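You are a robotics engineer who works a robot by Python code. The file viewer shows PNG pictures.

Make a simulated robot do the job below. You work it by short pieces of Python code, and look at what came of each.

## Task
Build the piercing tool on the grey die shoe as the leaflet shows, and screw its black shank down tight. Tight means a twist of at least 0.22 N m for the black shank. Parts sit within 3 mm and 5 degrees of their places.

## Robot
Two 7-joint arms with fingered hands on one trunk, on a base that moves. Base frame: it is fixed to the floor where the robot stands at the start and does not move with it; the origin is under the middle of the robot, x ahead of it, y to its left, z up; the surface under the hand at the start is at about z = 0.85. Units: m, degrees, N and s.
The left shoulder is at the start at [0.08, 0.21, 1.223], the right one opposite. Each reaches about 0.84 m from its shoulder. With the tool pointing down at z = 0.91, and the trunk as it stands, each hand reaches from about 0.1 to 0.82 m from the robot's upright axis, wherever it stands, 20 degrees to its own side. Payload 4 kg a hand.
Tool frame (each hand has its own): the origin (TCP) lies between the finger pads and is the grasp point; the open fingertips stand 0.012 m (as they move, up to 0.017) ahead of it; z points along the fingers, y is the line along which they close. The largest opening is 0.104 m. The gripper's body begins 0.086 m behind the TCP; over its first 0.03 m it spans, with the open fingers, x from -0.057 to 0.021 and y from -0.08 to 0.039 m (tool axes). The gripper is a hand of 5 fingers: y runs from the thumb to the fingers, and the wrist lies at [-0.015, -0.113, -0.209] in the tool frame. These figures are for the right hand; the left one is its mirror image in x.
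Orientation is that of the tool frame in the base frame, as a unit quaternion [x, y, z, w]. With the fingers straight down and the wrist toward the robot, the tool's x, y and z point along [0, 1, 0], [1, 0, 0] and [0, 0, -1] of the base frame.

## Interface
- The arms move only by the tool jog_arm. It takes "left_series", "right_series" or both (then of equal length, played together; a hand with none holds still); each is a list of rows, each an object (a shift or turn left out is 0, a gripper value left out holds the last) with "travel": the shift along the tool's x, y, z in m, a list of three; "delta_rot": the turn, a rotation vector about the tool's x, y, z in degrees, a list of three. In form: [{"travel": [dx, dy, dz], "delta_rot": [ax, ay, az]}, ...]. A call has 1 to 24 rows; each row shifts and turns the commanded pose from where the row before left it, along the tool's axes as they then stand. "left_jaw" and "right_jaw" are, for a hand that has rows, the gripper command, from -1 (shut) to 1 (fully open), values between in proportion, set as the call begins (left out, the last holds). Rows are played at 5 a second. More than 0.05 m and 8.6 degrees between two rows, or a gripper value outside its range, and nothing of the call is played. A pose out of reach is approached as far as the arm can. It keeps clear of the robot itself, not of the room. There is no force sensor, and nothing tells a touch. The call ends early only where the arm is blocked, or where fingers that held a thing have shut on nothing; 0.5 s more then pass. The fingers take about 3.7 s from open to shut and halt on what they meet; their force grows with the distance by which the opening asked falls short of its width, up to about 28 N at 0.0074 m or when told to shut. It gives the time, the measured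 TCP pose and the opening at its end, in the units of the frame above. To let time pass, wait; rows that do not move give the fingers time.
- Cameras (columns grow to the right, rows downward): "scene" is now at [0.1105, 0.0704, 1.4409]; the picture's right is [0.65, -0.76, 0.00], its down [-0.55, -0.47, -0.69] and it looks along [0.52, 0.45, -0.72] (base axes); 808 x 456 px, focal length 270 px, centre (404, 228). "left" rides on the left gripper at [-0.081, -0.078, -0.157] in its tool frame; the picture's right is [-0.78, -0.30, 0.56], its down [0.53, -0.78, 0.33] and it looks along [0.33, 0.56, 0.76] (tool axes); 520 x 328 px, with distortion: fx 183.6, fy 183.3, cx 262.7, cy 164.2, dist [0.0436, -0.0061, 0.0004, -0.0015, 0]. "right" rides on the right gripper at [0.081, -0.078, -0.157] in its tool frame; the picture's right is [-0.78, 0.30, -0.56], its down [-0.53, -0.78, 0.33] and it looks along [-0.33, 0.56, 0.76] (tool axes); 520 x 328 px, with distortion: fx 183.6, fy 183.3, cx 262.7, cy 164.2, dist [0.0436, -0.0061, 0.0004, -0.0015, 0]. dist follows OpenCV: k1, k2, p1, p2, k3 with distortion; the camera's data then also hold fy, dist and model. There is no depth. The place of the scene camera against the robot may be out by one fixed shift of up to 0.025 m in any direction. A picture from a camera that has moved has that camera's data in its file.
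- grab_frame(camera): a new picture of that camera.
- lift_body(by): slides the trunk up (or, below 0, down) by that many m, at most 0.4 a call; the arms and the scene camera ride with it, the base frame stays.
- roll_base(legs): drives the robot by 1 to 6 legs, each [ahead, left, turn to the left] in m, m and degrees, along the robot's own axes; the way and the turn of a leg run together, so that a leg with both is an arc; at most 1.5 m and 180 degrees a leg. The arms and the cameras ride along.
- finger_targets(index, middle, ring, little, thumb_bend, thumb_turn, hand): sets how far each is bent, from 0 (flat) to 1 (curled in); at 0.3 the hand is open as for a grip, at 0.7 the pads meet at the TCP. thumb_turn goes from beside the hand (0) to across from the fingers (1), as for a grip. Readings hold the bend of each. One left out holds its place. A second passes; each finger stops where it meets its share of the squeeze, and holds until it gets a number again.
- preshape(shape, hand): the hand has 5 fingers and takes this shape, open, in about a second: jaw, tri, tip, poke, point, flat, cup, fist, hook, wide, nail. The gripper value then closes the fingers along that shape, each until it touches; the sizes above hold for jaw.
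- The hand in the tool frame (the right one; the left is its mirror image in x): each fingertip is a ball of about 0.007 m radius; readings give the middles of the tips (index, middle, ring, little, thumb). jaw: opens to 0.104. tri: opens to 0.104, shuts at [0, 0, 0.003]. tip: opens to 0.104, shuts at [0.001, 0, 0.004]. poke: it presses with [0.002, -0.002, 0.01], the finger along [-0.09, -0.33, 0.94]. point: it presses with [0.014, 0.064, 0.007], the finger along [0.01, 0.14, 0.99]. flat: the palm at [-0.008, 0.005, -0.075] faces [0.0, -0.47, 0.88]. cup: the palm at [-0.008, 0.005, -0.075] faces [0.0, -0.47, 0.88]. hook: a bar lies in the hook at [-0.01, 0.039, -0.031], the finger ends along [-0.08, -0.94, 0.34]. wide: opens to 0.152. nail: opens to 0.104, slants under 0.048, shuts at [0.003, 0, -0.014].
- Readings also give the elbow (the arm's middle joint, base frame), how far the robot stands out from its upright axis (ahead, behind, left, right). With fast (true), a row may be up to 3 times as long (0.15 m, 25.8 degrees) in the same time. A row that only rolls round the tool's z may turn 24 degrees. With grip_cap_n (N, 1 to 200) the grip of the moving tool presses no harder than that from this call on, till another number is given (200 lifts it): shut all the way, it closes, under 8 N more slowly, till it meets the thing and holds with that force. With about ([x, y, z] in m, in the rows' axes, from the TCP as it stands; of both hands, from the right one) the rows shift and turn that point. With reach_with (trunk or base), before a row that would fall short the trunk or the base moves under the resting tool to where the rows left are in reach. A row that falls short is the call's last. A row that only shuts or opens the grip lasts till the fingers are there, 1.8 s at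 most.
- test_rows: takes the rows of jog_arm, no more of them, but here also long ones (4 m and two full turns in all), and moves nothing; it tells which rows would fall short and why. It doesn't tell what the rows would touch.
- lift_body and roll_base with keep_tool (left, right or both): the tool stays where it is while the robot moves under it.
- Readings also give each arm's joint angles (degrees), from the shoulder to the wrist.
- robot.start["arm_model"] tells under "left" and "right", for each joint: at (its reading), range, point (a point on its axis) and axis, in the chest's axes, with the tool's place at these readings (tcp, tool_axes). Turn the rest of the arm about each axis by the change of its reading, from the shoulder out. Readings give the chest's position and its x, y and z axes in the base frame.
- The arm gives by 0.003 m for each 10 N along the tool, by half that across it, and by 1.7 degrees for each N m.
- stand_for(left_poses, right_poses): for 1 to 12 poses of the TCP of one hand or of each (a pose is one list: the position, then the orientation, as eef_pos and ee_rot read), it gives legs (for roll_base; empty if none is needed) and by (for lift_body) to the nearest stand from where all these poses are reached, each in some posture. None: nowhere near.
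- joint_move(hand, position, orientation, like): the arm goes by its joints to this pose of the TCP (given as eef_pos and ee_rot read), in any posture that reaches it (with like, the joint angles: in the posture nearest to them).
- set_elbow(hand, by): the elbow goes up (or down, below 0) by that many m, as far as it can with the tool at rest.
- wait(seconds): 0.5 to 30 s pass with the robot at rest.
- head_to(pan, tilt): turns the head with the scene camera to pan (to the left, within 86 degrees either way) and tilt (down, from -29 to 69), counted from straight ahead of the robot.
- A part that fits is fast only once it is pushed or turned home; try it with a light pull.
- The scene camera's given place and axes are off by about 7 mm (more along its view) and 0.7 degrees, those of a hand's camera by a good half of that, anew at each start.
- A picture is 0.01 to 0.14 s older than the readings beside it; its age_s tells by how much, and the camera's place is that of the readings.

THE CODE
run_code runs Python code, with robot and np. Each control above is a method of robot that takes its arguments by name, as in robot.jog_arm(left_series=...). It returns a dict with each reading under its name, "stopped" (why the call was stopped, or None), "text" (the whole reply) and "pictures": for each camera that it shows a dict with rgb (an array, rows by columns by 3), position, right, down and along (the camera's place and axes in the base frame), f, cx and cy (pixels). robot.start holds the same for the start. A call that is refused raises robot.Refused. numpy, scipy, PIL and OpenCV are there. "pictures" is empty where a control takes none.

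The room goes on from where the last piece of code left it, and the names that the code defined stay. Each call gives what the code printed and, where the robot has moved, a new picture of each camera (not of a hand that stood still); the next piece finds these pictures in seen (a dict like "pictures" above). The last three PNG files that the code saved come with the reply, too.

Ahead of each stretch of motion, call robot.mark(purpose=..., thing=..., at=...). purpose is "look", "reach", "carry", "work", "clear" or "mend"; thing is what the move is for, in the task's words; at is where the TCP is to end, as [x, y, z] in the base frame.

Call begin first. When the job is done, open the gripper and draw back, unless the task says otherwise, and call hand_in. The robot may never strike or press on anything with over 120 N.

Request:
begin()

```text
The code runs in /workdir/runs/start0.
clock: 0.0
left_eef_pos: [0.3577, 0.432, 1.1018]
left_ee_rot: [0.707, 0.708, -0.001, 0.0]
left_grip_width: 0.1036
left_shape: jaw
left_bend: [0.3, 0.3, 0.3, 0.3, 0.3, 0.97]
left_fingertips: [[-0.0057, 0.0586, 0.0027], [0.0109, 0.0594, 0.0034], [0.0287, 0.0599, 0.0006], [0.0431, 0.0569, -0.0187], [-0.0004, -0.0586, 0.0019]]
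left_joint angles: [-84.8, -66.5, 132.4, 112.8, 77.0, -99.5, 2.6]
left_elbow: [0.0421, 0.4763, 1.0908]
right_eef_pos: [0.4217, 0.0729, 1.1269]
right_ee_rot: [0.707, 0.707, -0.001, 0.001]
right_grip_width: 0.1037
right_shape: jaw
right_bend: [0.3, 0.3, 0.3, 0.3, 0.3, 0.97]
right_fingertips: [[0.005, 0.058, 0.0026], [-0.0111, 0.0585, 0.0036], [-0.028, 0.0589, 0.0], [-0.0435, 0.0569, -0.0187], [-0.0007, -0.0596, 0.0022]]
right_joint angles: [-65.9, 62.1, 21.0, 97.2, -53.1, -115.2, 9.6]
right_elbow: [0.1768, 0.0292, 1.0663]
trunk travel left (down, up): [-0.598, 0.242]
robot x, y, heading: [-0.001, 0.0008, -0.2]
stands out: [0.498, 0.27, 0.545, 0.295]
chest position: [0.0013, 0.0021, 1.2229]
chest axes: [[1.0, 0.0, -0.0016], [0.0, 1.0, -0.002], [0.0016, 0.002, 1.0]]
head pan, tilt: [40.8, 46.2]
at 0 s; pictures: scene, right, left
```

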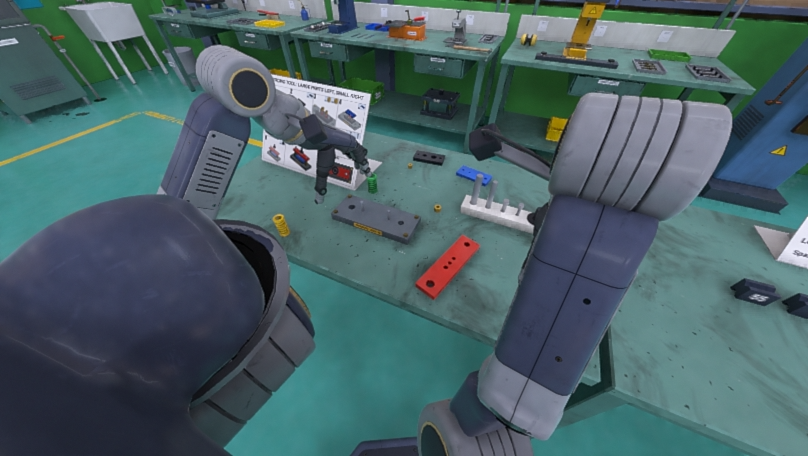

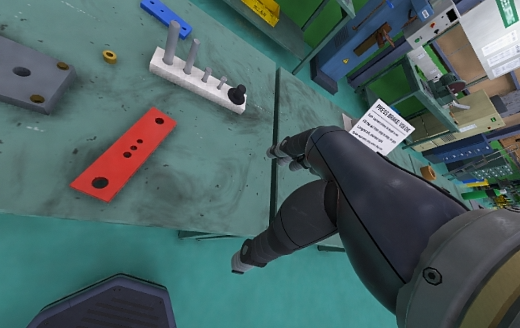

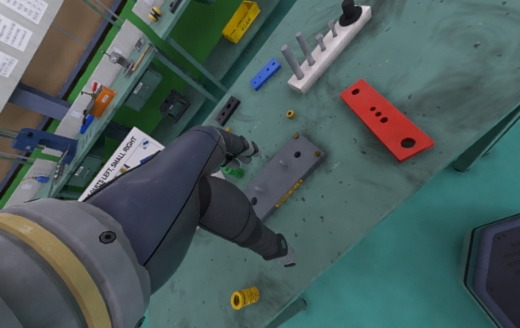

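```python
from PIL import Image
import cv2, os
print(os.getcwd())
S=robot.start
print(S.keys())
for k,p in S['pictures'].items():
    print(k,{a:(b if a!='rgb' else b.shape) for a,b in p.items()})
print(S['arm_model'])
def crop(p,box,s,name):
    im=Image.fromarray(p['rgb'] if isinstance(p,dict) else p).crop(box)
    im=im.resize((int(im.width*s),int(im.height*s)),Image.LANCZOS); im.save(name)
crop(S['pictures']['scene'],(240,60,560,310),4,'a.png')
crop(S['pictures']['scene'],(250,70,400,200),8,'b.png')
```

```text
/workdir/runs/start0
dict_keys(['stopped', 'text', 'clock', 'left_eef_pos', 'left_ee_rot', 'left_grip_width', 'left_shape', 'left_bend', 'left_fingertips', 'left_joint angles', 'left_elbow', 'right_eef_pos', 'right_ee_rot', 'right_grip_width', 'right_shape', 'right_bend', 'right_fingertips', 'right_joint angles', 'right_elbow', 'trunk travel left (down, up)', 'robot x, y, heading', 'stands out', 'chest position', 'chest axes', 'head pan, tilt', 'pictures', 'arm_model'])
scene {'position': array([0.1105, 0.0704, 1.4409]), 'right': array([ 6.534e-01, -7.570e-01,  5.000e-04]), 'down': array([-0.5477, -0.4733, -0.69  ]), 'along': array([ 0.5225,  0.4506, -0.7239]), 'f': 269.8, 'cx': 404.0, 'cy': 228.0, 'age_s': 0.021, 'rgb': (456, 808, 3)}
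right {'position': array([0.3442, 0.1545, 1.2837]), 'right': array([ 0.2979, -0.775 ,  0.5573]), 'down': array([-0.7765, -0.5363, -0.3309]), 'along': array([ 0.5553, -0.3342, -0.7615]), 'f': 183.6, 'cx': 262.7, 'cy': 164.2, 'fy': 183.3, 'dist': array([ 0.0436, -0.0061,  0.0004, -0.0015,  0.    ]), 'model': 'radial', 'age_s': 0.032, 'rgb': (328, 520, 3)}
left {'position': array([0.2801, 0.3501, 1.2564]), 'right': array([-0.2976, -0.7768, -0.5549]), 'down': array([-0.7769,  0.5348, -0.3322]), 'along': array([ 0.5549,  0.3323, -0.7626]), 'f': 183.6, 'cx': 262.7, 'cy': 164.2, 'fy': 183.3, 'dist': array([ 0.0436, -0.0061,  0.0004, -0.0015,  0.    ]), 'model': 'radial', 'age_s': 0.038, 'rgb': (328, 520, 3)}
{'left': {'at': [-84.76, -66.52, 132.4, 112.79, 77.0, -99.48, 2.61], 'range': [[-107.0, 107.0], [-66.0, 124.0], [-147.0, 147.0], [2.0, 147.0], [-164.0, 164.0], [-115.0, 115.0], [-172.0, 172.0]], 'point': [[0.0779, 0.2074, 0.0706], [0.078, 0.2075, 0.0006], [0.0705, 0.2898, -0.0351], [0.0389, 0.4751, -0.1308], [0.1008, 0.4512, -0.0586], [0.2409, 0.4417, 0.0894], [0.2831, 0.4419, 0.0336]], 'axis': [[-0.0016, -0.002, 1.0], [-0.9958, -0.0914, -0.0018], [0.0831, -0.9141, 0.3968], [0.6995, -0.23, -0.6766], [-0.6866, 0.0464, -0.7256], [-0.0358, -0.9989, -0.0299], [-0.6031, -0.0023, 0.7976]], 'slides': [False, False, False, False, False, False, False], 'tcp': [0.3547, 0.4273, -0.1197], 'tool_axes': [[-0.0005, 1.0, 0.0025], [1.0, 0.0005, 0.0016], [0.0016, 0.0025, -1.0]]}, 'right': {'at': [-65.89, 62.1, 20.98, 97.16, -53.14, -115.17, 9.61], 'range': [[-107.0, 107.0], [-66.0, 124.0], [-147.0, 147.0], [2.0, 147.0], [-164.0, 164.0], [-115.0, 115.0], [-172.0, 172.0]], 'point': [[0.0779, -0.2126, 0.0698], [0.078, -0.2125, -0.0002], [0.1106, -0.1398, -0.0421], [0.1765, 0.0248, -0.1565], [0.2117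, 0.0224, -0.065], [0.3045, 0.0526, 0.1141], [0.3467, 0.0528, 0.0583]], 'axis': [[0.0016, 0.002, -1.0], [0.9128, -0.4084, 0.0006], [0.3617, 0.8076, -0.4657], [0.7844, -0.5336, -0.3162], [0.4549, 0.1484, 0.8781], [0.1331, -0.9863, 0.0977], [0.6035, 0.0025, -0.7974]], 'slides': [False, False, False, False, False, False, False], 'tcp': [0.4184, 0.0683, -0.0948], 'tool_axes': [[0.0, 1.0, 0.003], [1.0, 0.0, 0.0021], [0.0021, 0.003, -1.0]]}}
at 0 s; pictures: a.png, b.png
```

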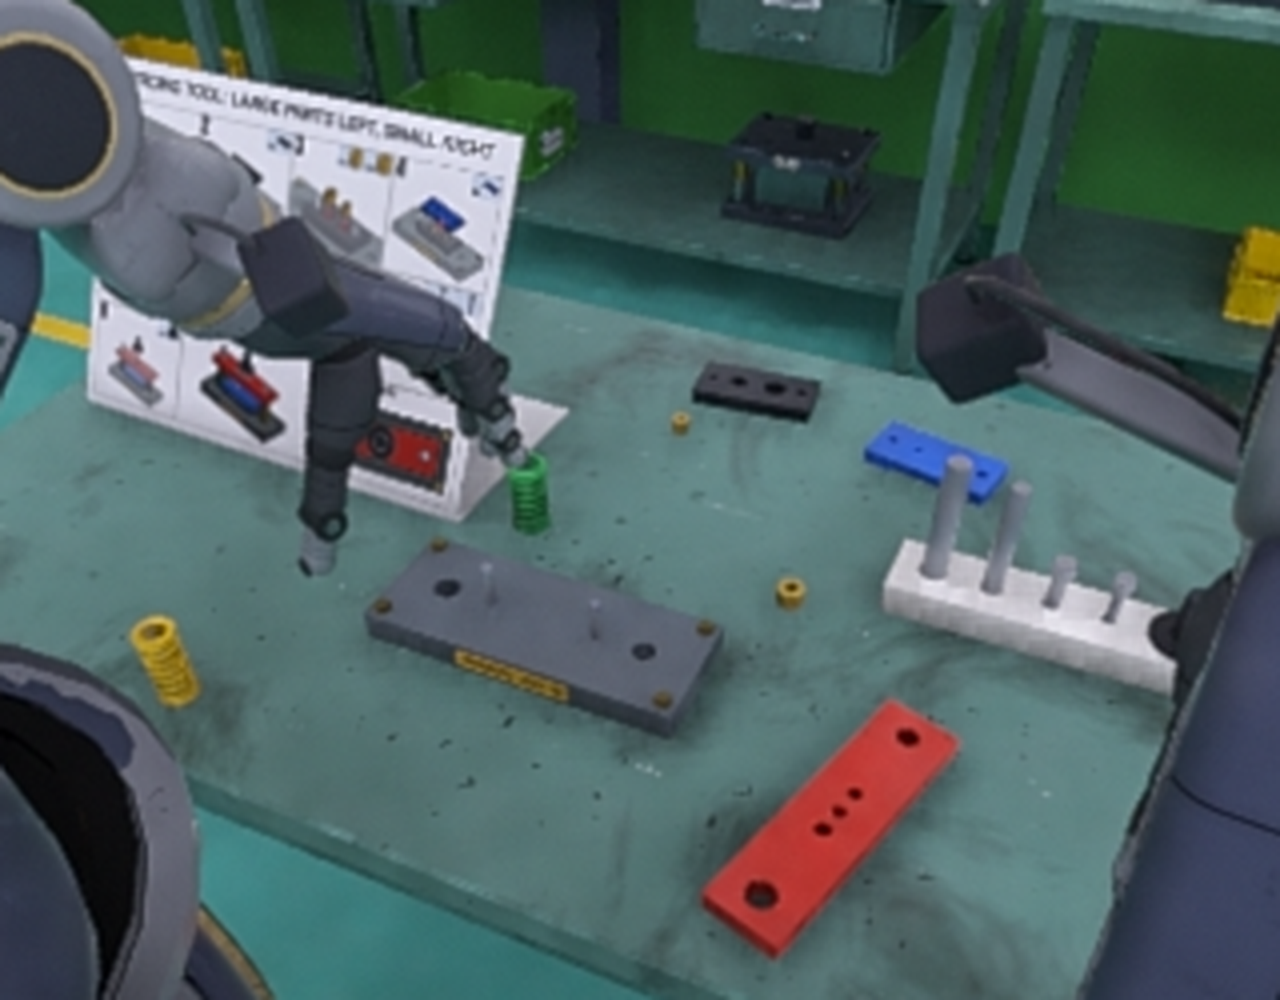

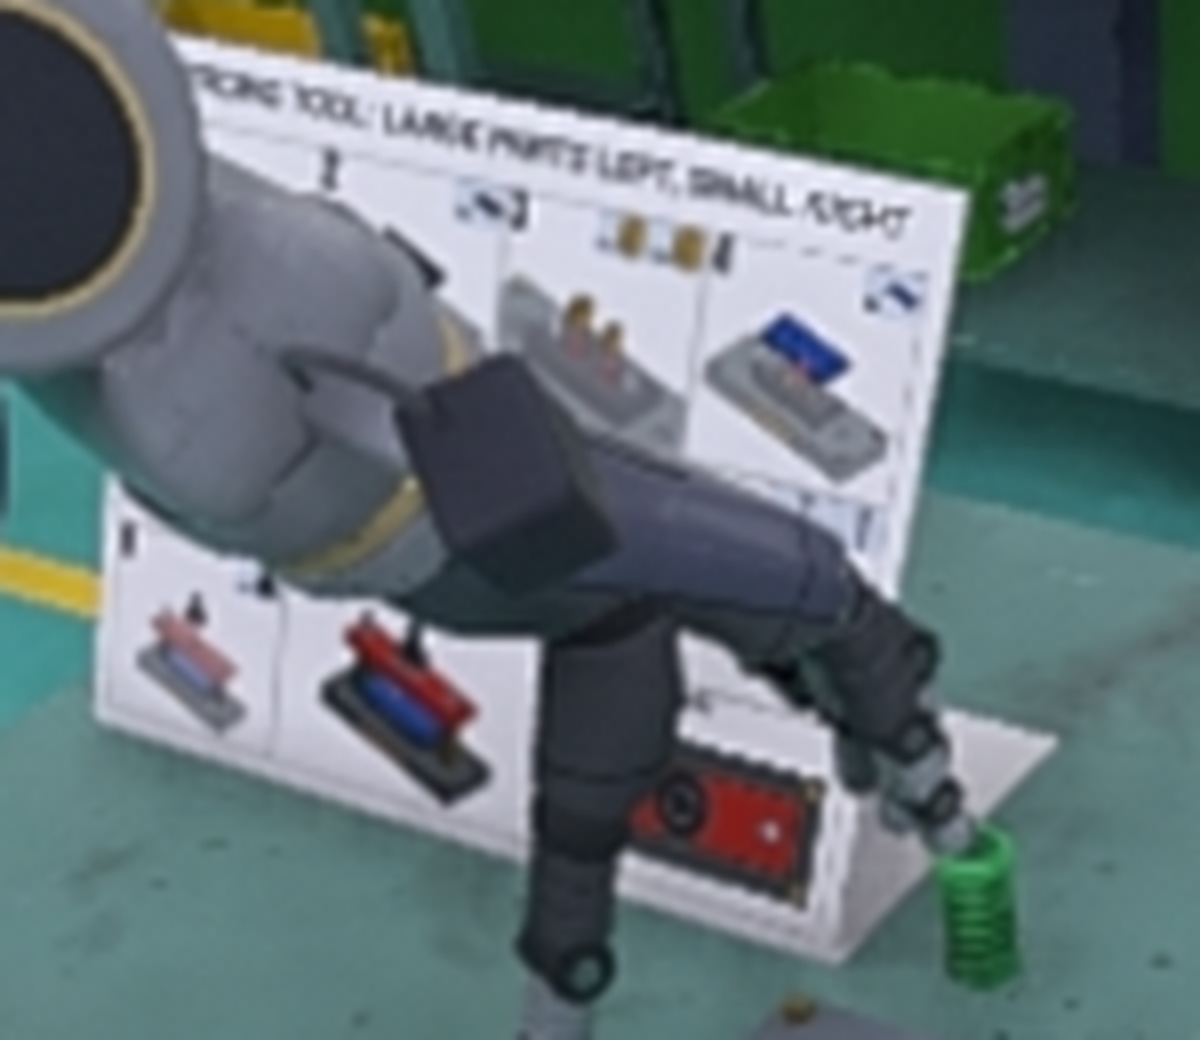

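```python
from scipy.spatial.transform import Rotation as Rot
def KD(p):
    K=np.array([[p['f'],0,p['cx']],[0,p.get('fy',p['f']),p['cy']],[0,0,1.]])
    D=np.array(p.get('dist',np.zeros(5)),float)
    return K,D
def camR(p):
    R=np.stack([p['right'],p['down'],p['along']],1)
    u,s,vt=np.linalg.svd(R); return u@vt
def ray(p,uv):
    K,D=KD(p)
    n=cv2.undistortPoints(np.array(uv,float).reshape(1,1,2),K,D).ravel()
    d=camR(p)@np.array([n[0],n[1],1.]); return np.array(p['position'],float),d/np.linalg.norm(d)
def onz(p,uv,z):
    o,d=ray(p,uv); return o+d*(z-o[2])/d[2]
def proj(p,X):
    K,D=KD(p); X=np.atleast_2d(np.array(X,float))
    c=(X-p['position'])@camR(p)
    return cv2.projectPoints(c,np.zeros(3),np.zeros(3),K,D)[0].reshape(-1,2)
def tri(obs):
    A=np.zeros((3,3));b=np.zeros(3)
    for p,uv in obs:
        o,d=ray(p,uv);M=np.eye(3)-np.outer(d,d);A+=M;b+=M@o
    X=np.linalg.solve(A,b)
    return X,[np.round(proj(p,X)[0]-uv,1) for p,uv in obs]
np.set_printoptions(precision=4,suppress=True,linewidth=150)
P0=S['pictures']
sc=P0['scene']
def a2(u,v): return (240+u/4-0.5,60+v/4-.5)
for n,uv,z in [('shoeFL',(368,632),.85),('shoeFR',(670,738),.85),('shoeBR',(722,650),.85),('holeL',(447,587),.87),('holeR',(643,651),.87),('yel spring',(180,695),.85),('green',(532,522),.85),('bush s',(680,424),.855),('bush L',(790,592),.855),('black',(757,385),.86),('blue',(935,455),.86),('red',(840,811),.86),('leafL',(90,402),.85),('leafR',(460,520),.85),('rack',(885,612),.85),('edge1',(200,780),.85),('edge2',(760,985),.85)]:
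    print(n,onz(sc,a2(*uv),z))
crop(P0['right'],(0,0,300,230),4,'a.png')
crop(P0['left'],(180,0,460,328),4,'b.png')
```

```text
shoeFL [0.4226 0.6403 0.85  ]
shoeFR [0.4947 0.3903 0.85  ]
shoeBR [0.5888 0.4175 0.85  ]
holeL [0.4854 0.6143 0.87  ]
holeR [0.5332 0.4497 0.87  ]
yel spring [0.2887 0.6927 0.85  ]
green [0.6039 0.6414 0.85  ]
bush s [0.7989 0.6363 0.855 ]
bush L [0.6726 0.4142 0.855 ]
black [0.8962 0.6177 0.86  ]
blue [0.908 0.421 0.86 ]
red [0.5137 0.2586 0.86  ]
leafL [0.4505 1.1102 0.85  ]
leafR [0.5647 0.6911 0.85  ]
rack [0.7077 0.3455 0.85  ]
edge1 [0.2533 0.6117 0.85  ]
edge2 [0.3836 0.2258 0.85  ]
at 0 s; pictures: a.png, b.png
```

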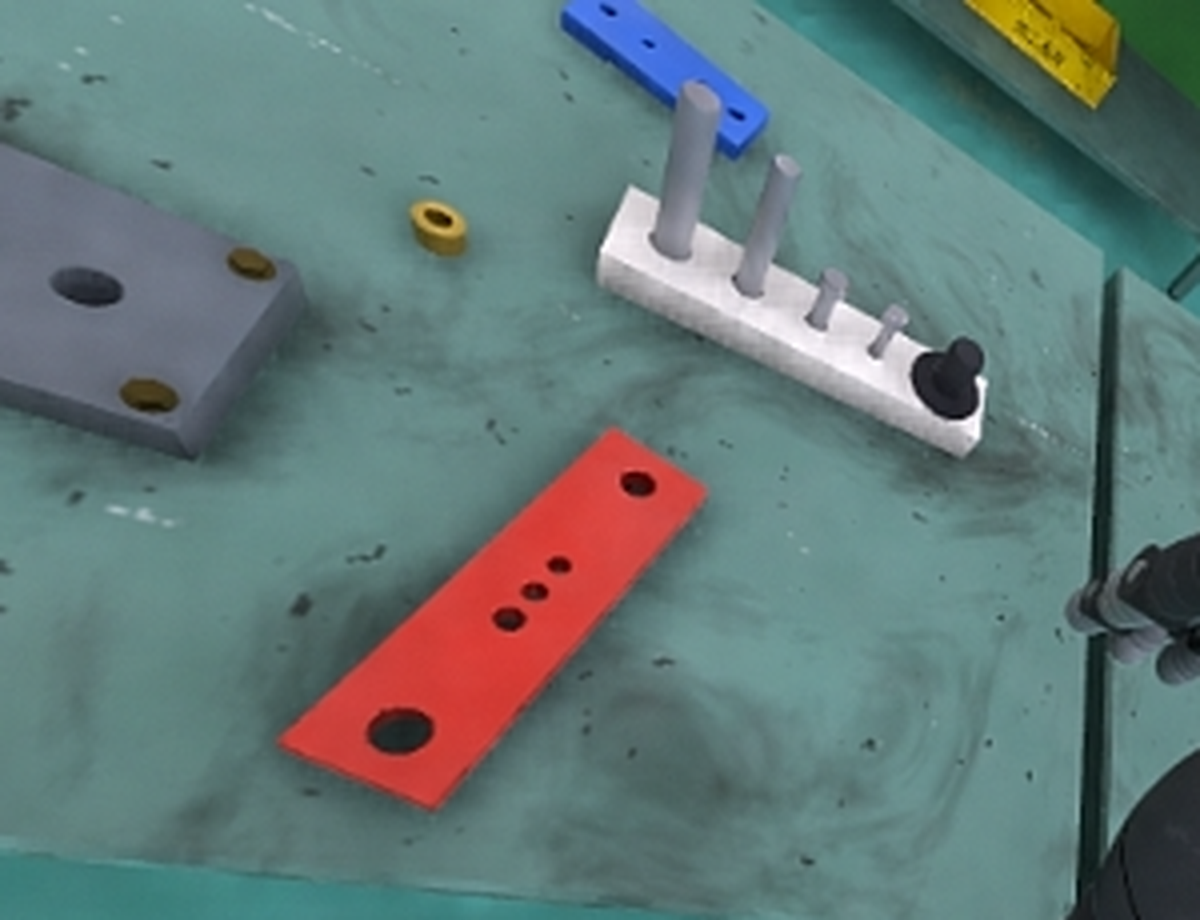

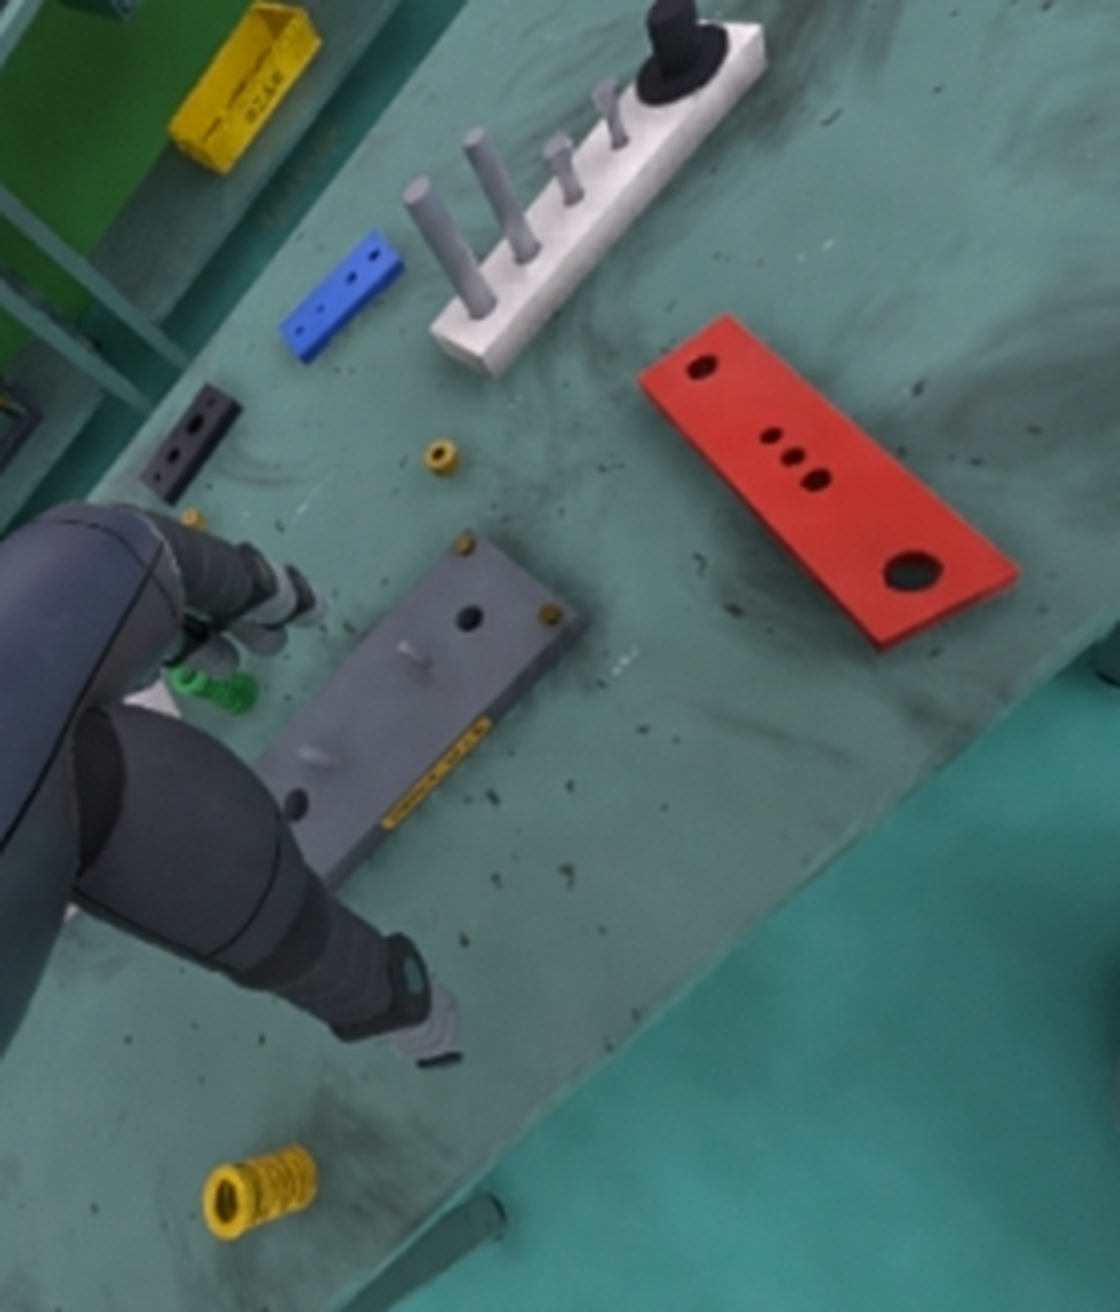

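```python
crop(P0['right'],(0,180,400,328),3,'a.png')
crop(P0['left'],(220,90,520,328),4,'b.png')
crop(P0['scene'],(280,256,808,456),2.5,'c.png')
for cam,pts in [('right',[(0,211),(130,223),(260,236)]),('left',[(265,327),(400,212),(519,108)]),('scene',[(290,255),(430,306),(620,385),(780,450)])]:
    print(cam,[onz(P0[cam],p,.85) for p in pts])
```

```text
right [array([0.336 , 0.3122, 0.85  ]), array([0.3798, 0.1695, 0.85  ]), array([ 0.4644, -0.1022,  0.85  ])]
left [array([0.2344, 0.6514, 0.85  ]), array([0.3251, 0.3175, 0.85  ]), array([0.3923, 0.1027, 0.85  ])]
scene [array([0.2532, 0.6091, 0.85  ]), array([0.3839, 0.2245, 0.85  ]), array([ 0.4923, -0.1559,  0.85  ]), array([ 0.5602, -0.3845,  0.85  ])]
at 0 s; pictures: a.png, b.png, c.png
```

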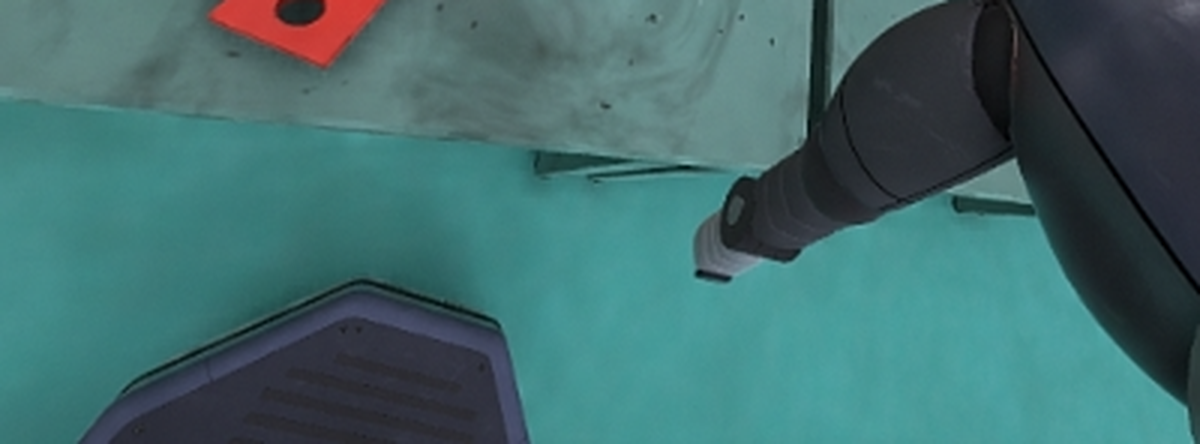

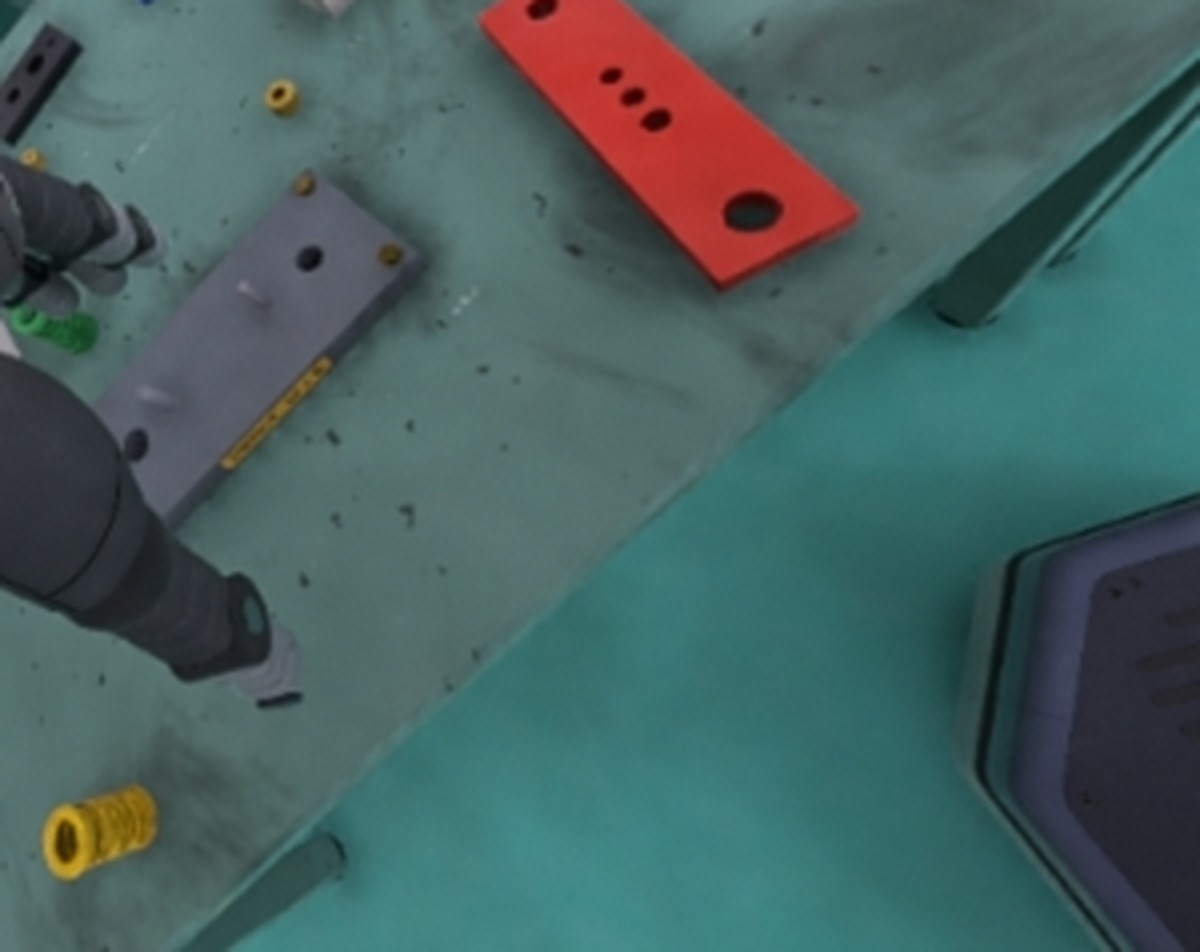

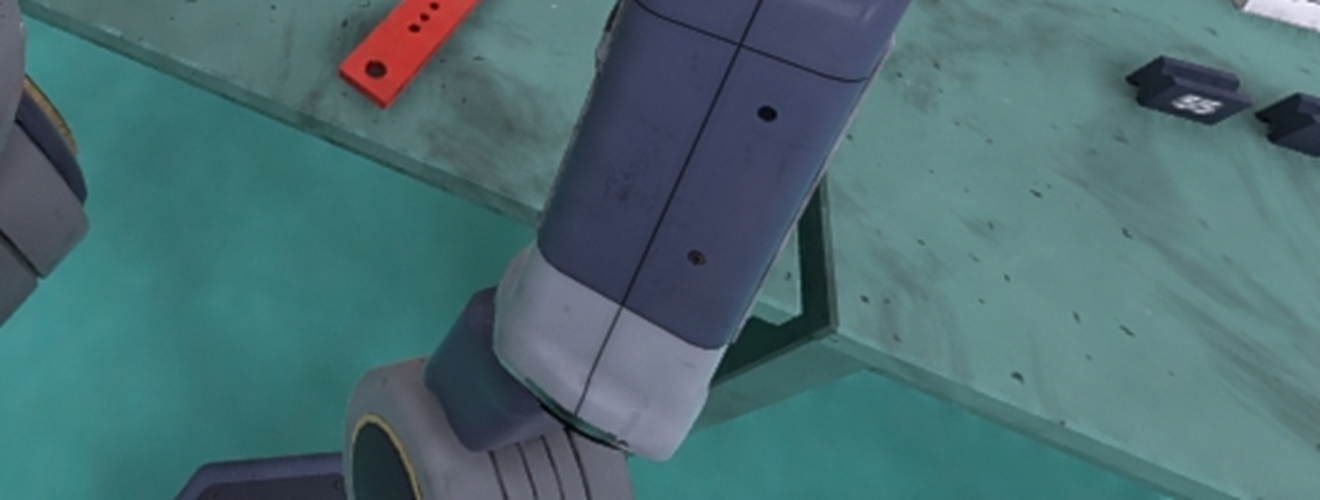

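```python
print('legs',onz(P0['left'],(220+965/4,90+312/4),0),onz(P0['left'],(220+330/4,90+858/4),0),onz(P0['right'],(540/3,180+163/3),0))
print('base corner',tri([(P0['left'],np.array((220+1015/4,90+555/4))),(P0['right'],np.array((360/3,180+281/3)))]))
print('base corner',tri([(P0['left'],np.array((220+978/4,90+770/4))),(P0['right'],np.array((125/3,180+388/3)))]))
AM=S['arm_model']
from scipy.optimize import least_squares
def rodr(a,th):
    K=np.array([[0,-a[2],a[1]],[a[2],0,-a[0]],[-a[1],a[0],0]])
    return np.eye(3)+np.sin(th)*K+(1-np.cos(th))*K@K
_AM={h:dict(at=np.array(AM[h]['at']),pt=np.array(AM[h]['point']),ax=np.array([np.array(a)/np.linalg.norm(a) for a in AM[h]['axis']]),tcp=np.array(AM[h]['tcp']),R=Rot.from_matrix(np.array(AM[h]['tool_axes']).T).as_matrix(),rng=np.array(AM[h]['range'])) for h in AM}
def fk(h,q,full=False):
    m=_AM[h];R=np.eye(3);t=np.zeros(3);pts=[];axs=[]
    for i in range(7):
        pts.append(R@m['pt'][i]+t);axs.append(R@m['ax'][i])
        Ri=rodr(m['ax'][i],np.radians(q[i]-m['at'][i]));ti=m['pt'][i]-Ri@m['pt'][i]
        t=R@ti+t;R=R@Ri
    if full: return R@m['tcp']+t,R@m['R'],np.array(pts),np.array(axs)
    return R@m['tcp']+t,R@m['R']
def ik(h,p,R,q0,marg=3,it=80):
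    m=_AM[h];q=np.array(q0,float);lo=m['rng'][:,0]+marg;hi=m['rng'][:,1]-marg
    q=np.clip(q,lo,hi)
    for k in range(it):
        pp,RR,pts,axs=fk(h,q,True)
        e=np.r_[p-pp,0.25*Rot.from_matrix(R@RR.T).as_rotvec()]
        if np.linalg.norm(e)<2e-4: break
        J=np.vstack([np.cross(axs,pp-pts).T,0.25*axs.T])
        w=np.ones(7)
        for _ in range(3):
            Jw=J*w; dq=w*(Jw.T@np.linalg.solve(Jw@Jw.T+4e-4*np.eye(6),e))
            bad=((q<=lo)&(dq<0))|((q>=hi)&(dq>0))
            if not bad.any():break
            w[bad]=0
        dq=np.degrees(dq);s=np.abs(dq).max()
        if s>12:dq*=12/s
        q=np.clip(q+dq,lo,hi)
    return q,np.linalg.norm(e)
for h in AM: print(fk(h,S[h+'_joint angles'])[0])
def Rz(a): return Rot.from_euler('z',a,degrees=True).as_matrix()
RD=np.array([[0,1,0],[1,0,0],[0,0,-1.]])
def Rdown(yaw,pitch=0,roll=0):
    # pitch>0: fingers lean forward (toward tool y)
    return Rz(yaw)@RD@Rot.from_euler('x',-pitch,degrees=True).as_matrix()@Rot.from_euler('y',roll,degrees=True).as_matrix()
import time
t0=time.time()
qn={'left':[-20,-40,60,80,60,-80,0],'right':[-20,-40,60,80,-60,-80,0]}
print(fk('left',[0,0,0,2,0,0,0],True)[2],fk('right',[0,0,0,2,0,0,0],True)[2])
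print(fk('left',[0,0,0,90,0,0,0],True),fk('right',[0,0,0,90,0,0,0],True))
print(fk('left',[20,30,40,90,20,30,20]),fk('right',[20,30,40,90,20,30,20]))
```

```text
legs [ 0.4934 -0.0863  0.    ] [0.1812 0.9809 0.    ] [ 0.4926 -0.064   0.    ]
base corner (array([0.2544, 0.105 , 0.1996]), [array([0.4, 0.2]), array([ 0.1, -0.3])])
base corner (array([0.1208, 0.2468, 0.2409]), [array([2.1, 1.6]), array([ 1. , -2.1])])
[ 0.3548  0.427  -0.1198]
[ 0.4182  0.0683 -0.0948]
[[ 0.0779  0.2074  0.0706]
 [ 0.0781  0.2075  0.0006]
 [ 0.0782  0.2077 -0.0894]
 [ 0.0586  0.2081 -0.2994]
 [ 0.0821  0.2084 -0.3946]
 [ 0.0895  0.2088 -0.5985]
 [ 0.0921  0.209  -0.6684]] [[ 0.0779 -0.2126  0.0698]
 [ 0.078  -0.2125 -0.0002]
 [ 0.0781 -0.2123 -0.0902]
 [ 0.0584 -0.2119 -0.3003]
 [ 0.0819 -0.2117 -0.3955]
 [ 0.0894 -0.2114 -0.5993]
 [ 0.0919 -0.2112 -0.6693]]
(array([ 0.594 ,  0.1933, -0.3139]), array([[-0.0002,  0.6005,  0.7996],
       [ 1.    , -0.0017,  0.0015],
       [ 0.0023,  0.7996, -0.6005]]), array([[ 0.0779,  0.2074,  0.0706],
       [ 0.0781,  0.2075,  0.0006],
       [ 0.0782,  0.2077, -0.0894],
       [ 0.0586,  0.2081, -0.2994],
       [ 0.1546,  0.2082, -0.2793],
       [ 0.3586,  0.2081, -0.279 ],
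       [ 0.4285,  0.2082, -0.2788]]), array([[-0.0016, -0.002 ,  1.    ],
       [ 0.0001, -1.    , -0.002 ],
       [-0.0017, -0.0021,  1.    ],
       [ 0.0001, -1.    , -0.0022],
       [-1.    , -0.0001, -0.0017],
       [ 0.0002, -1.    , -0.0022],
       [-1.    , -0.0002, -0.0017]])) (array([ 0.5938, -0.1968, -0.3147]), array([[-0.0001,  0.6006,  0.7996],
       [ 1.    , -0.0014,  0.0012],
       [ 0.0019,  0.7996, -0.6006]]), array([[ 0.0779, -0.2126,  0.0698],
       [ 0.078 , -0.2125, -0.0002],
       [ 0.0781, -0.2123, -0.0902],
       [ 0.0584, -0.2119, -0.3003],
       [ 0.1544, -0.2119, -0.2801],
       [ 0.3584, -0.2119, -0.2798],
       [ 0.4283, -0.2119, -0.2797]]), array([[ 0.0016,  0.002 , -1.    ],
       [ 0.0001, -1.    , -0.002 ],
       [ 0.0016,  0.002 , -1.    ],
       [ 0.0002, -1.    , -0.002 ],
       [ 1.    ,  0.0002,  0.0015],
       [ 0.0002, -1.    , -0.0019],
       [ 1.    ,  0.0002,  0.0016]]))
(array([0.3592, 0.6565, 0.0316]), array([[-0.262 , -0.7748,  0.5754],
       [ 0.6599,  0.2912,  0.6926],
       [-0.7042,  0.5612,  0.435 ]])) (array([ 0.3592, -0.6614,  0.0289]), array([[ 0.2618, -0.7747,  0.5756],
       [ 0.6571, -0.2937, -0.6942],
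       [ 0.7069,  0.56  ,  0.4321]]))
at 0 s; pictures: none, as the robot has not moved
```

```python
TH=16.5
def nt2xy(n,t): return (Rz(TH)@[n,t,0])[:2]
def xy2nt(p): return Rz(-TH)@np.r_[p[:2],p[2] if len(p)>2 else 0]
def leg_to(cur,x,y,hd):
    d=(Rz(-cur[2])@[x-cur[0],y-cur[1],0])[:2];th=np.radians(hd-cur[2])
    if abs(th)>1e-4:
        V=np.array([[np.sin(th),-(1-np.cos(th))],[1-np.cos(th),np.sin(th)]])/th
        d=np.linalg.solve(V,d)
    return [float(d[0]),float(d[1]),float(hd-cur[2])]
x,y=nt2xy(0.21,0.30)
leg=leg_to(S['robot x, y, heading'],x,y,TH);print(leg)
e=Rz(TH)@np.array(S['right_eef_pos'])+[x,y,0]
robot.mark(purpose='reach',thing='die shoe',at=e.tolist())
r=robot.roll_base(legs=[leg]);print(r['text'])
```

```text
[0.1656702832516058, 0.3275404676767162, 16.7]
clock: 2.9
left_eef_pos: [0.3292, 0.8712, 1.0999]
left_ee_rot: [0.595, 0.804, -0.003, 0.001]
left_grip_width: 0.1036
left_shape: jaw
left_bend: [0.3, 0.3, 0.3, 0.3, 0.3, 0.97]
left_fingertips: [[-0.0057, 0.0586, 0.0027], [0.0109, 0.0594, 0.0034], [0.0287, 0.0599, 0.0006], [0.0431, 0.0569, -0.0187], [-0.0004, -0.0586, 0.0019]]
left_joint angles: [-84.7, -66.5, 132.4, 112.7, 77.1, -99.5, 2.6]
left_elbow: [0.0117, 0.8218, 1.0918]
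right_eef_pos: [0.4958, 0.5472, 1.1268]
right_ee_rot: [0.595, 0.804, -0.003, 0.0]
right_grip_width: 0.1037
right_shape: jaw
right_bend: [0.3, 0.3, 0.3, 0.3, 0.3, 0.97]
right_fingertips: [[0.005, 0.058, 0.0026], [-0.0111, 0.0585, 0.0036], [-0.028, 0.0589, 0.0], [-0.0435, 0.0569, -0.0187], [-0.0007, -0.0596, 0.0022]]
right_joint angles: [-65.9, 62.2, 21.0, 97.1, -53.2, -115.2, 9.6]
right_elbow: [0.2766, 0.4297, 1.0679]
trunk travel left (down, up): [-0.598, 0.242]
robot x, y, heading: [0.1117, 0.355, 17.0]
stands out: [0.498, 0.27, 0.546, 0.294]
chest position: [0.1141, 0.3578, 1.2235]
chest axes: [[0.9565, 0.2916, -0.0019], [-0.2916, 0.9565, -0.0029], [0.001, 0.0033, 1.0]]
head pan, tilt: [40.8, 46.2]
at 3 s; pictures: scene, right, left
```

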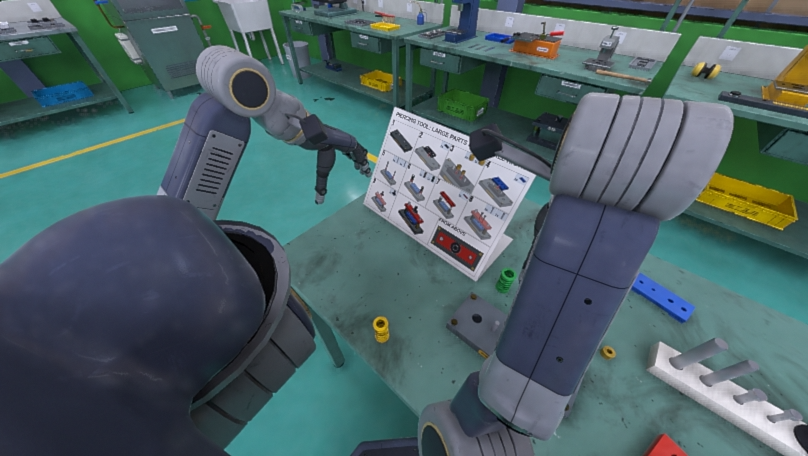

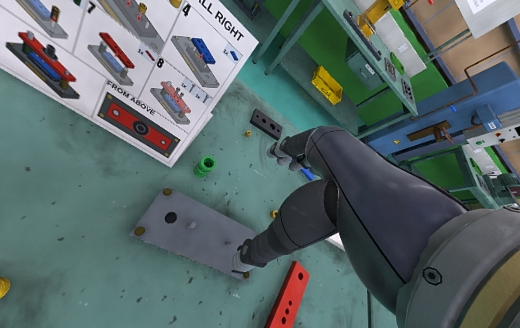

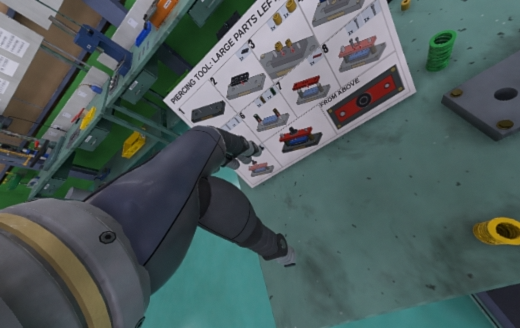

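```python
ST=r
def grab(cam,n=1):
    acc=None
    for i in range(n):
        g=robot.grab_frame(camera=cam);p=g['pictures'][cam]
        acc=p['rgb'].astype(float) if acc is None else acc+p['rgb']
    p=dict(p);p['rgb']=(acc/n+.5).astype(np.uint8);p['st']={k:v for k,v in g.items() if k not in('pictures','text')};p['cam']=cam
    return p
P1={c:grab(c,3) for c in('scene','left','right')}
print(P1['left']['st'])
print({a:b for a,b in P1['left'].items() if a not in('rgb','st')})
crop(P1['scene'],(355,100,545,290),6,'a.png')
crop(P1['left'],(150,0,430,200),5,'b.png')
crop(P1['right'],(0,0,270,175),5,'c.png')
```

```text
{'stopped': None, 'taken': ''}
{'position': array([0.2783, 0.7733, 1.2571]), 'right': array([-0.0577, -0.8316, -0.5524]), 'down': array([-0.8997,  0.2832, -0.3322]), 'along': array([ 0.4328,  0.4777, -0.7645]), 'f': 183.6, 'cx': 262.7, 'cy': 164.2, 'fy': 183.3, 'dist': array([ 0.0436, -0.0061,  0.0004, -0.0015,  0.    ]), 'model': 'radial', 'age_s': 0.04, 'cam': 'left'}
at 3 s; pictures: a.png, b.png, c.png
```

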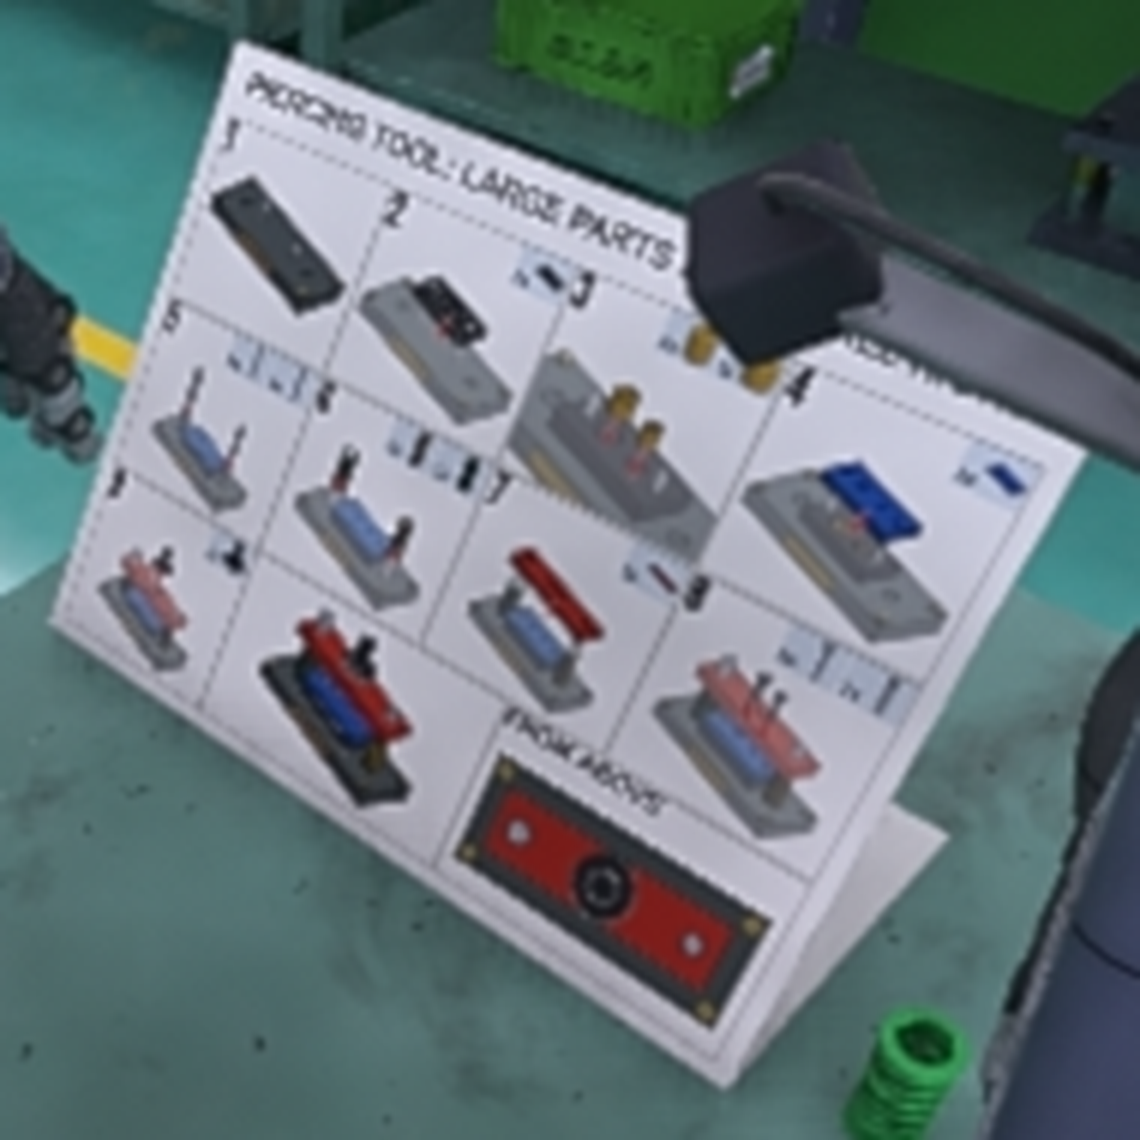

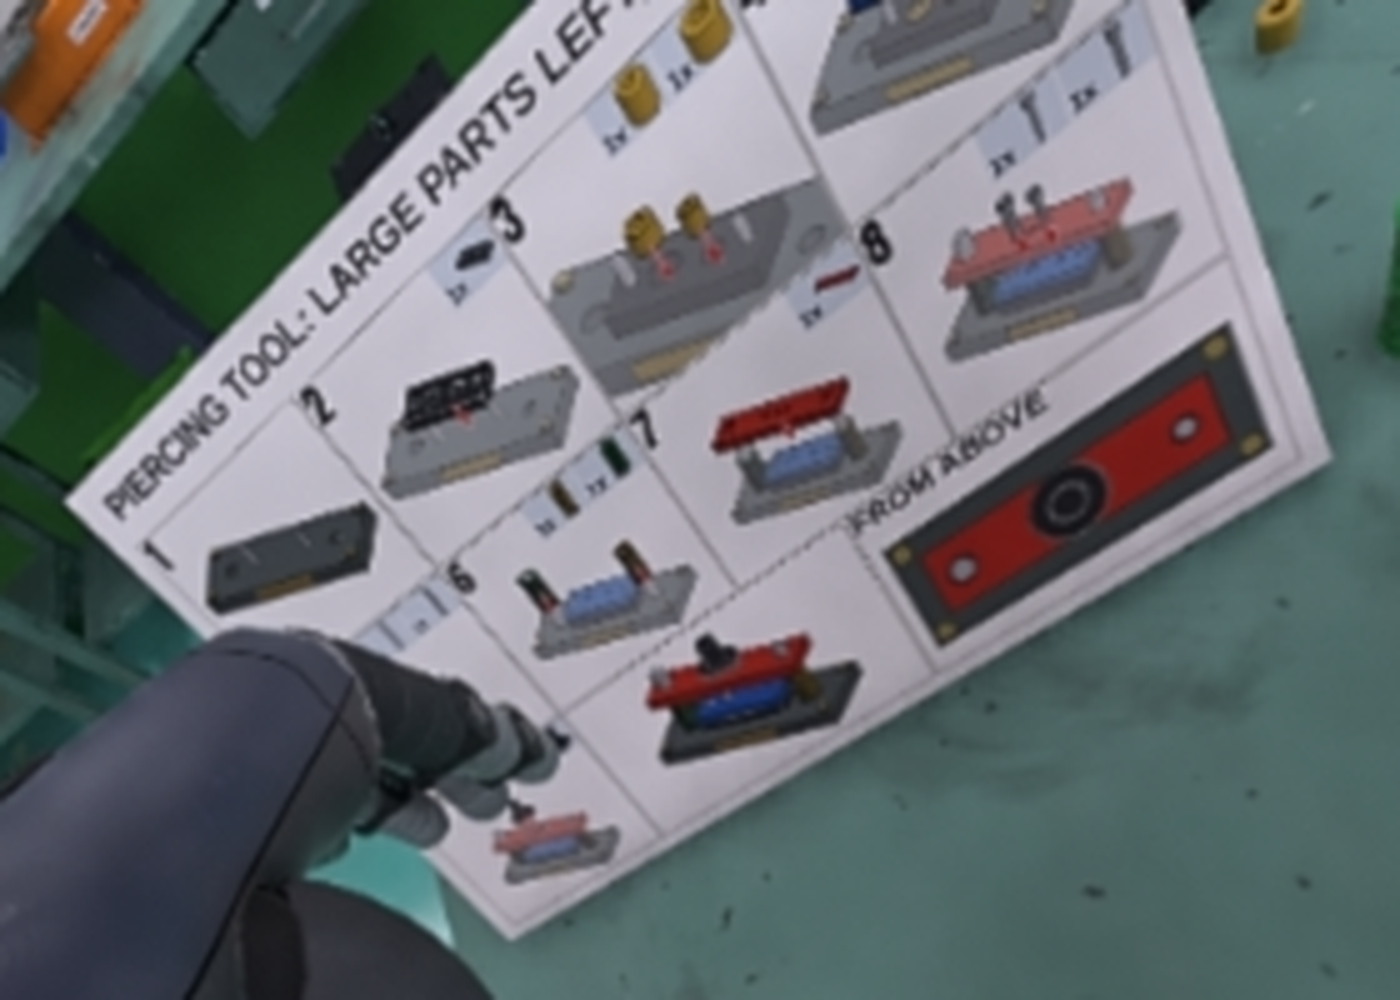

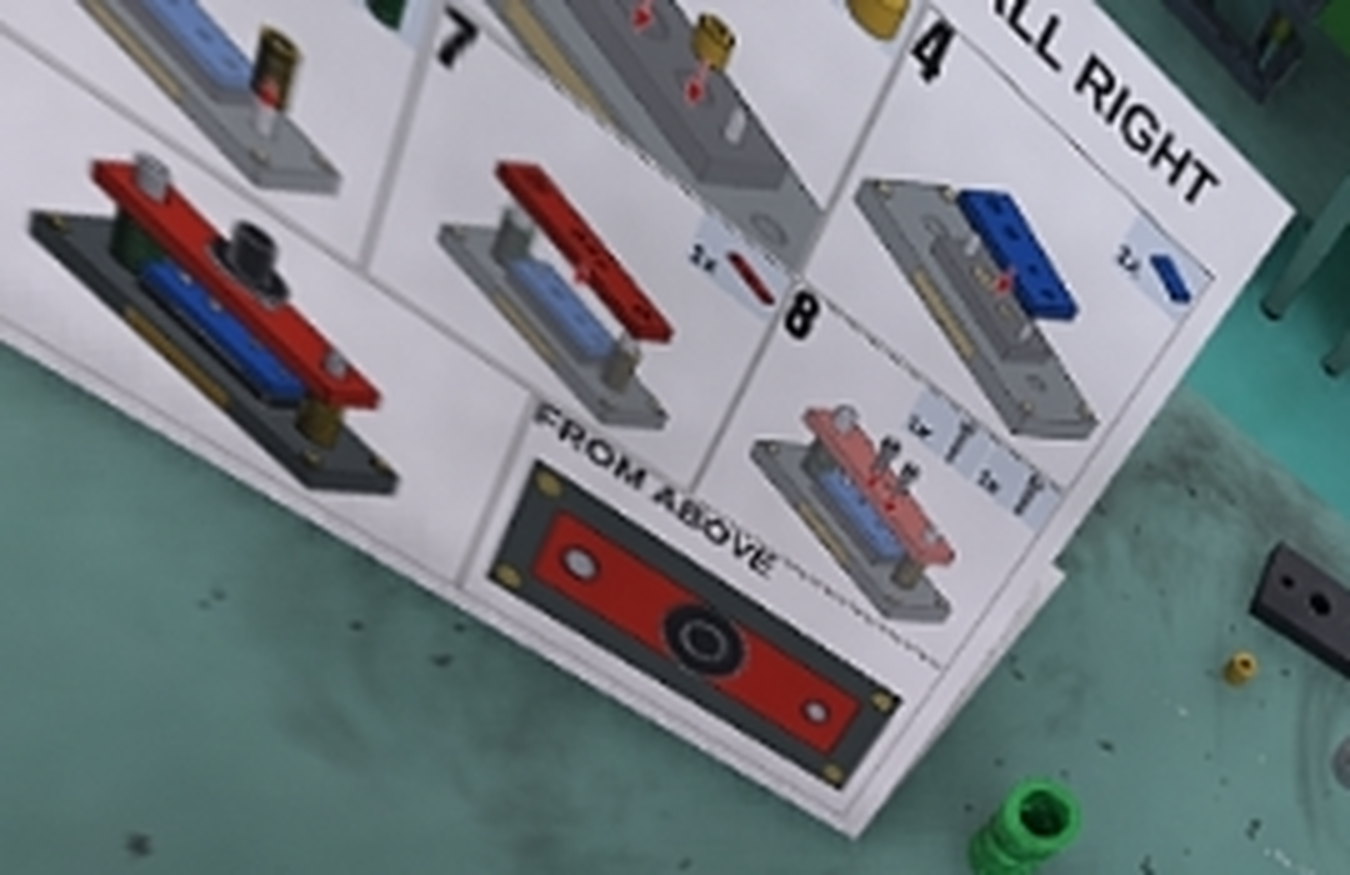

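```python
for c in P0: P0[c]['cam']=c;P0[c]['st']={k:v for k,v in S.items() if k not in('pictures','text','arm_model')}
for c in P1: P1[c]['st']={k:v for k,v in ST.items() if k not in('pictures','text')}
def W(n,t,z): return Rz(TH)@np.array([n,t,z],float)
def NT(p): return (Rz(-TH)@np.array(p,float).T).T
def fproj(p,X):
    X=np.asarray(X,float);c=(X-p['position'])@camR(p)
    z=np.maximum(c[...,2],1e-3);x=c[...,0]/z;y=c[...,1]/z
    if 'dist' in p:
        k1,k2,p1,p2,k3=p['dist'];r2=x*x+y*y;big=r2>5;r2=np.minimum(r2,5);g=1+k1*r2+k2*r2*r2
        x,y=x*g+2*p1*x*y+p2*(r2+2*x*x),y*g+p1*(r2+2*y*y)+2*p2*x*y
        x=np.where(big,99,x)
    return np.stack([p['f']*x+p['cx'],p.get('fy',p['f'])*y+p['cy']],-1)
def ortho(p,n0,n1,t0,t1,z,res=0.001,grid=0.05,interp=cv2.INTER_CUBIC):
    ns=np.arange(n1,n0,-res);ts=np.arange(t1,t0,-res)
    N,T=np.meshgrid(ns,ts,indexing='ij');X=np.stack([N,T,N*0+z],-1)@Rz(TH).T
    uv=fproj(p,X).astype(np.float32)
    im=cv2.remap(p['rgb'],uv[...,0],uv[...,1],interp)
    if grid:
        for n in np.arange(np.ceil(n0/grid),n1/grid)*grid:
            y=int(round((n1-n)/res));cv2.putText(im,'%.3f'%n,(0,y),0,.4,(255,255,0),1)
            for t in np.arange(np.ceil(t0/grid),t1/grid)*grid:
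                x=int(round((t1-t)/res));cv2.drawMarker(im,(x,y),(255,255,255),cv2.MARKER_CROSS,5,1)
        for t in np.arange(np.ceil(t0/grid),t1/grid)*grid:
            x=int(round((t1-t)/res));cv2.putText(im,'%.3f'%t,(x-18,12),0,.4,(255,255,0),1)
    return im
def sv(im,n): Image.fromarray(im).save(n)
for nm,c in zip('abc',('scene','left','right')):
    sv(np.vstack([ortho(P[c],.38,1.13,-.25,.95,.85,grid=.1) for P in(P0,P1)]),nm+'.png')
for P in (P0,P1):
  for h in('left','right'):
    st=P[h]['st'];R=Rot.from_quat(st[h+'_ee_rot']).as_matrix()
    print(h,st[h+'_ee_rot'],R.T@(P[h]['position']-st[h+'_eef_pos']),Rot.from_matrix(R.T@camR(P[h])).as_rotvec(degrees=True))
```

```text
left [0.707, 0.708, -0.001, 0.0] [-0.082  -0.0779 -0.1544] [ -38.5152  -38.5121 -143.5133]
right [0.707, 0.707, -0.001, 0.001] [ 0.0812 -0.0775 -0.157 ] [-38.4244  38.4477 143.6036]
left [0.595, 0.804, -0.003, 0.001] [-0.0796 -0.0779 -0.1565] [ -38.6506  -38.5091 -143.5655]
right [0.595, 0.804, -0.003, 0.0] [ 0.0819 -0.0787 -0.1567] [-38.6423  38.4481 143.522 ]
at 3 s; pictures: a.png, b.png, c.png
```

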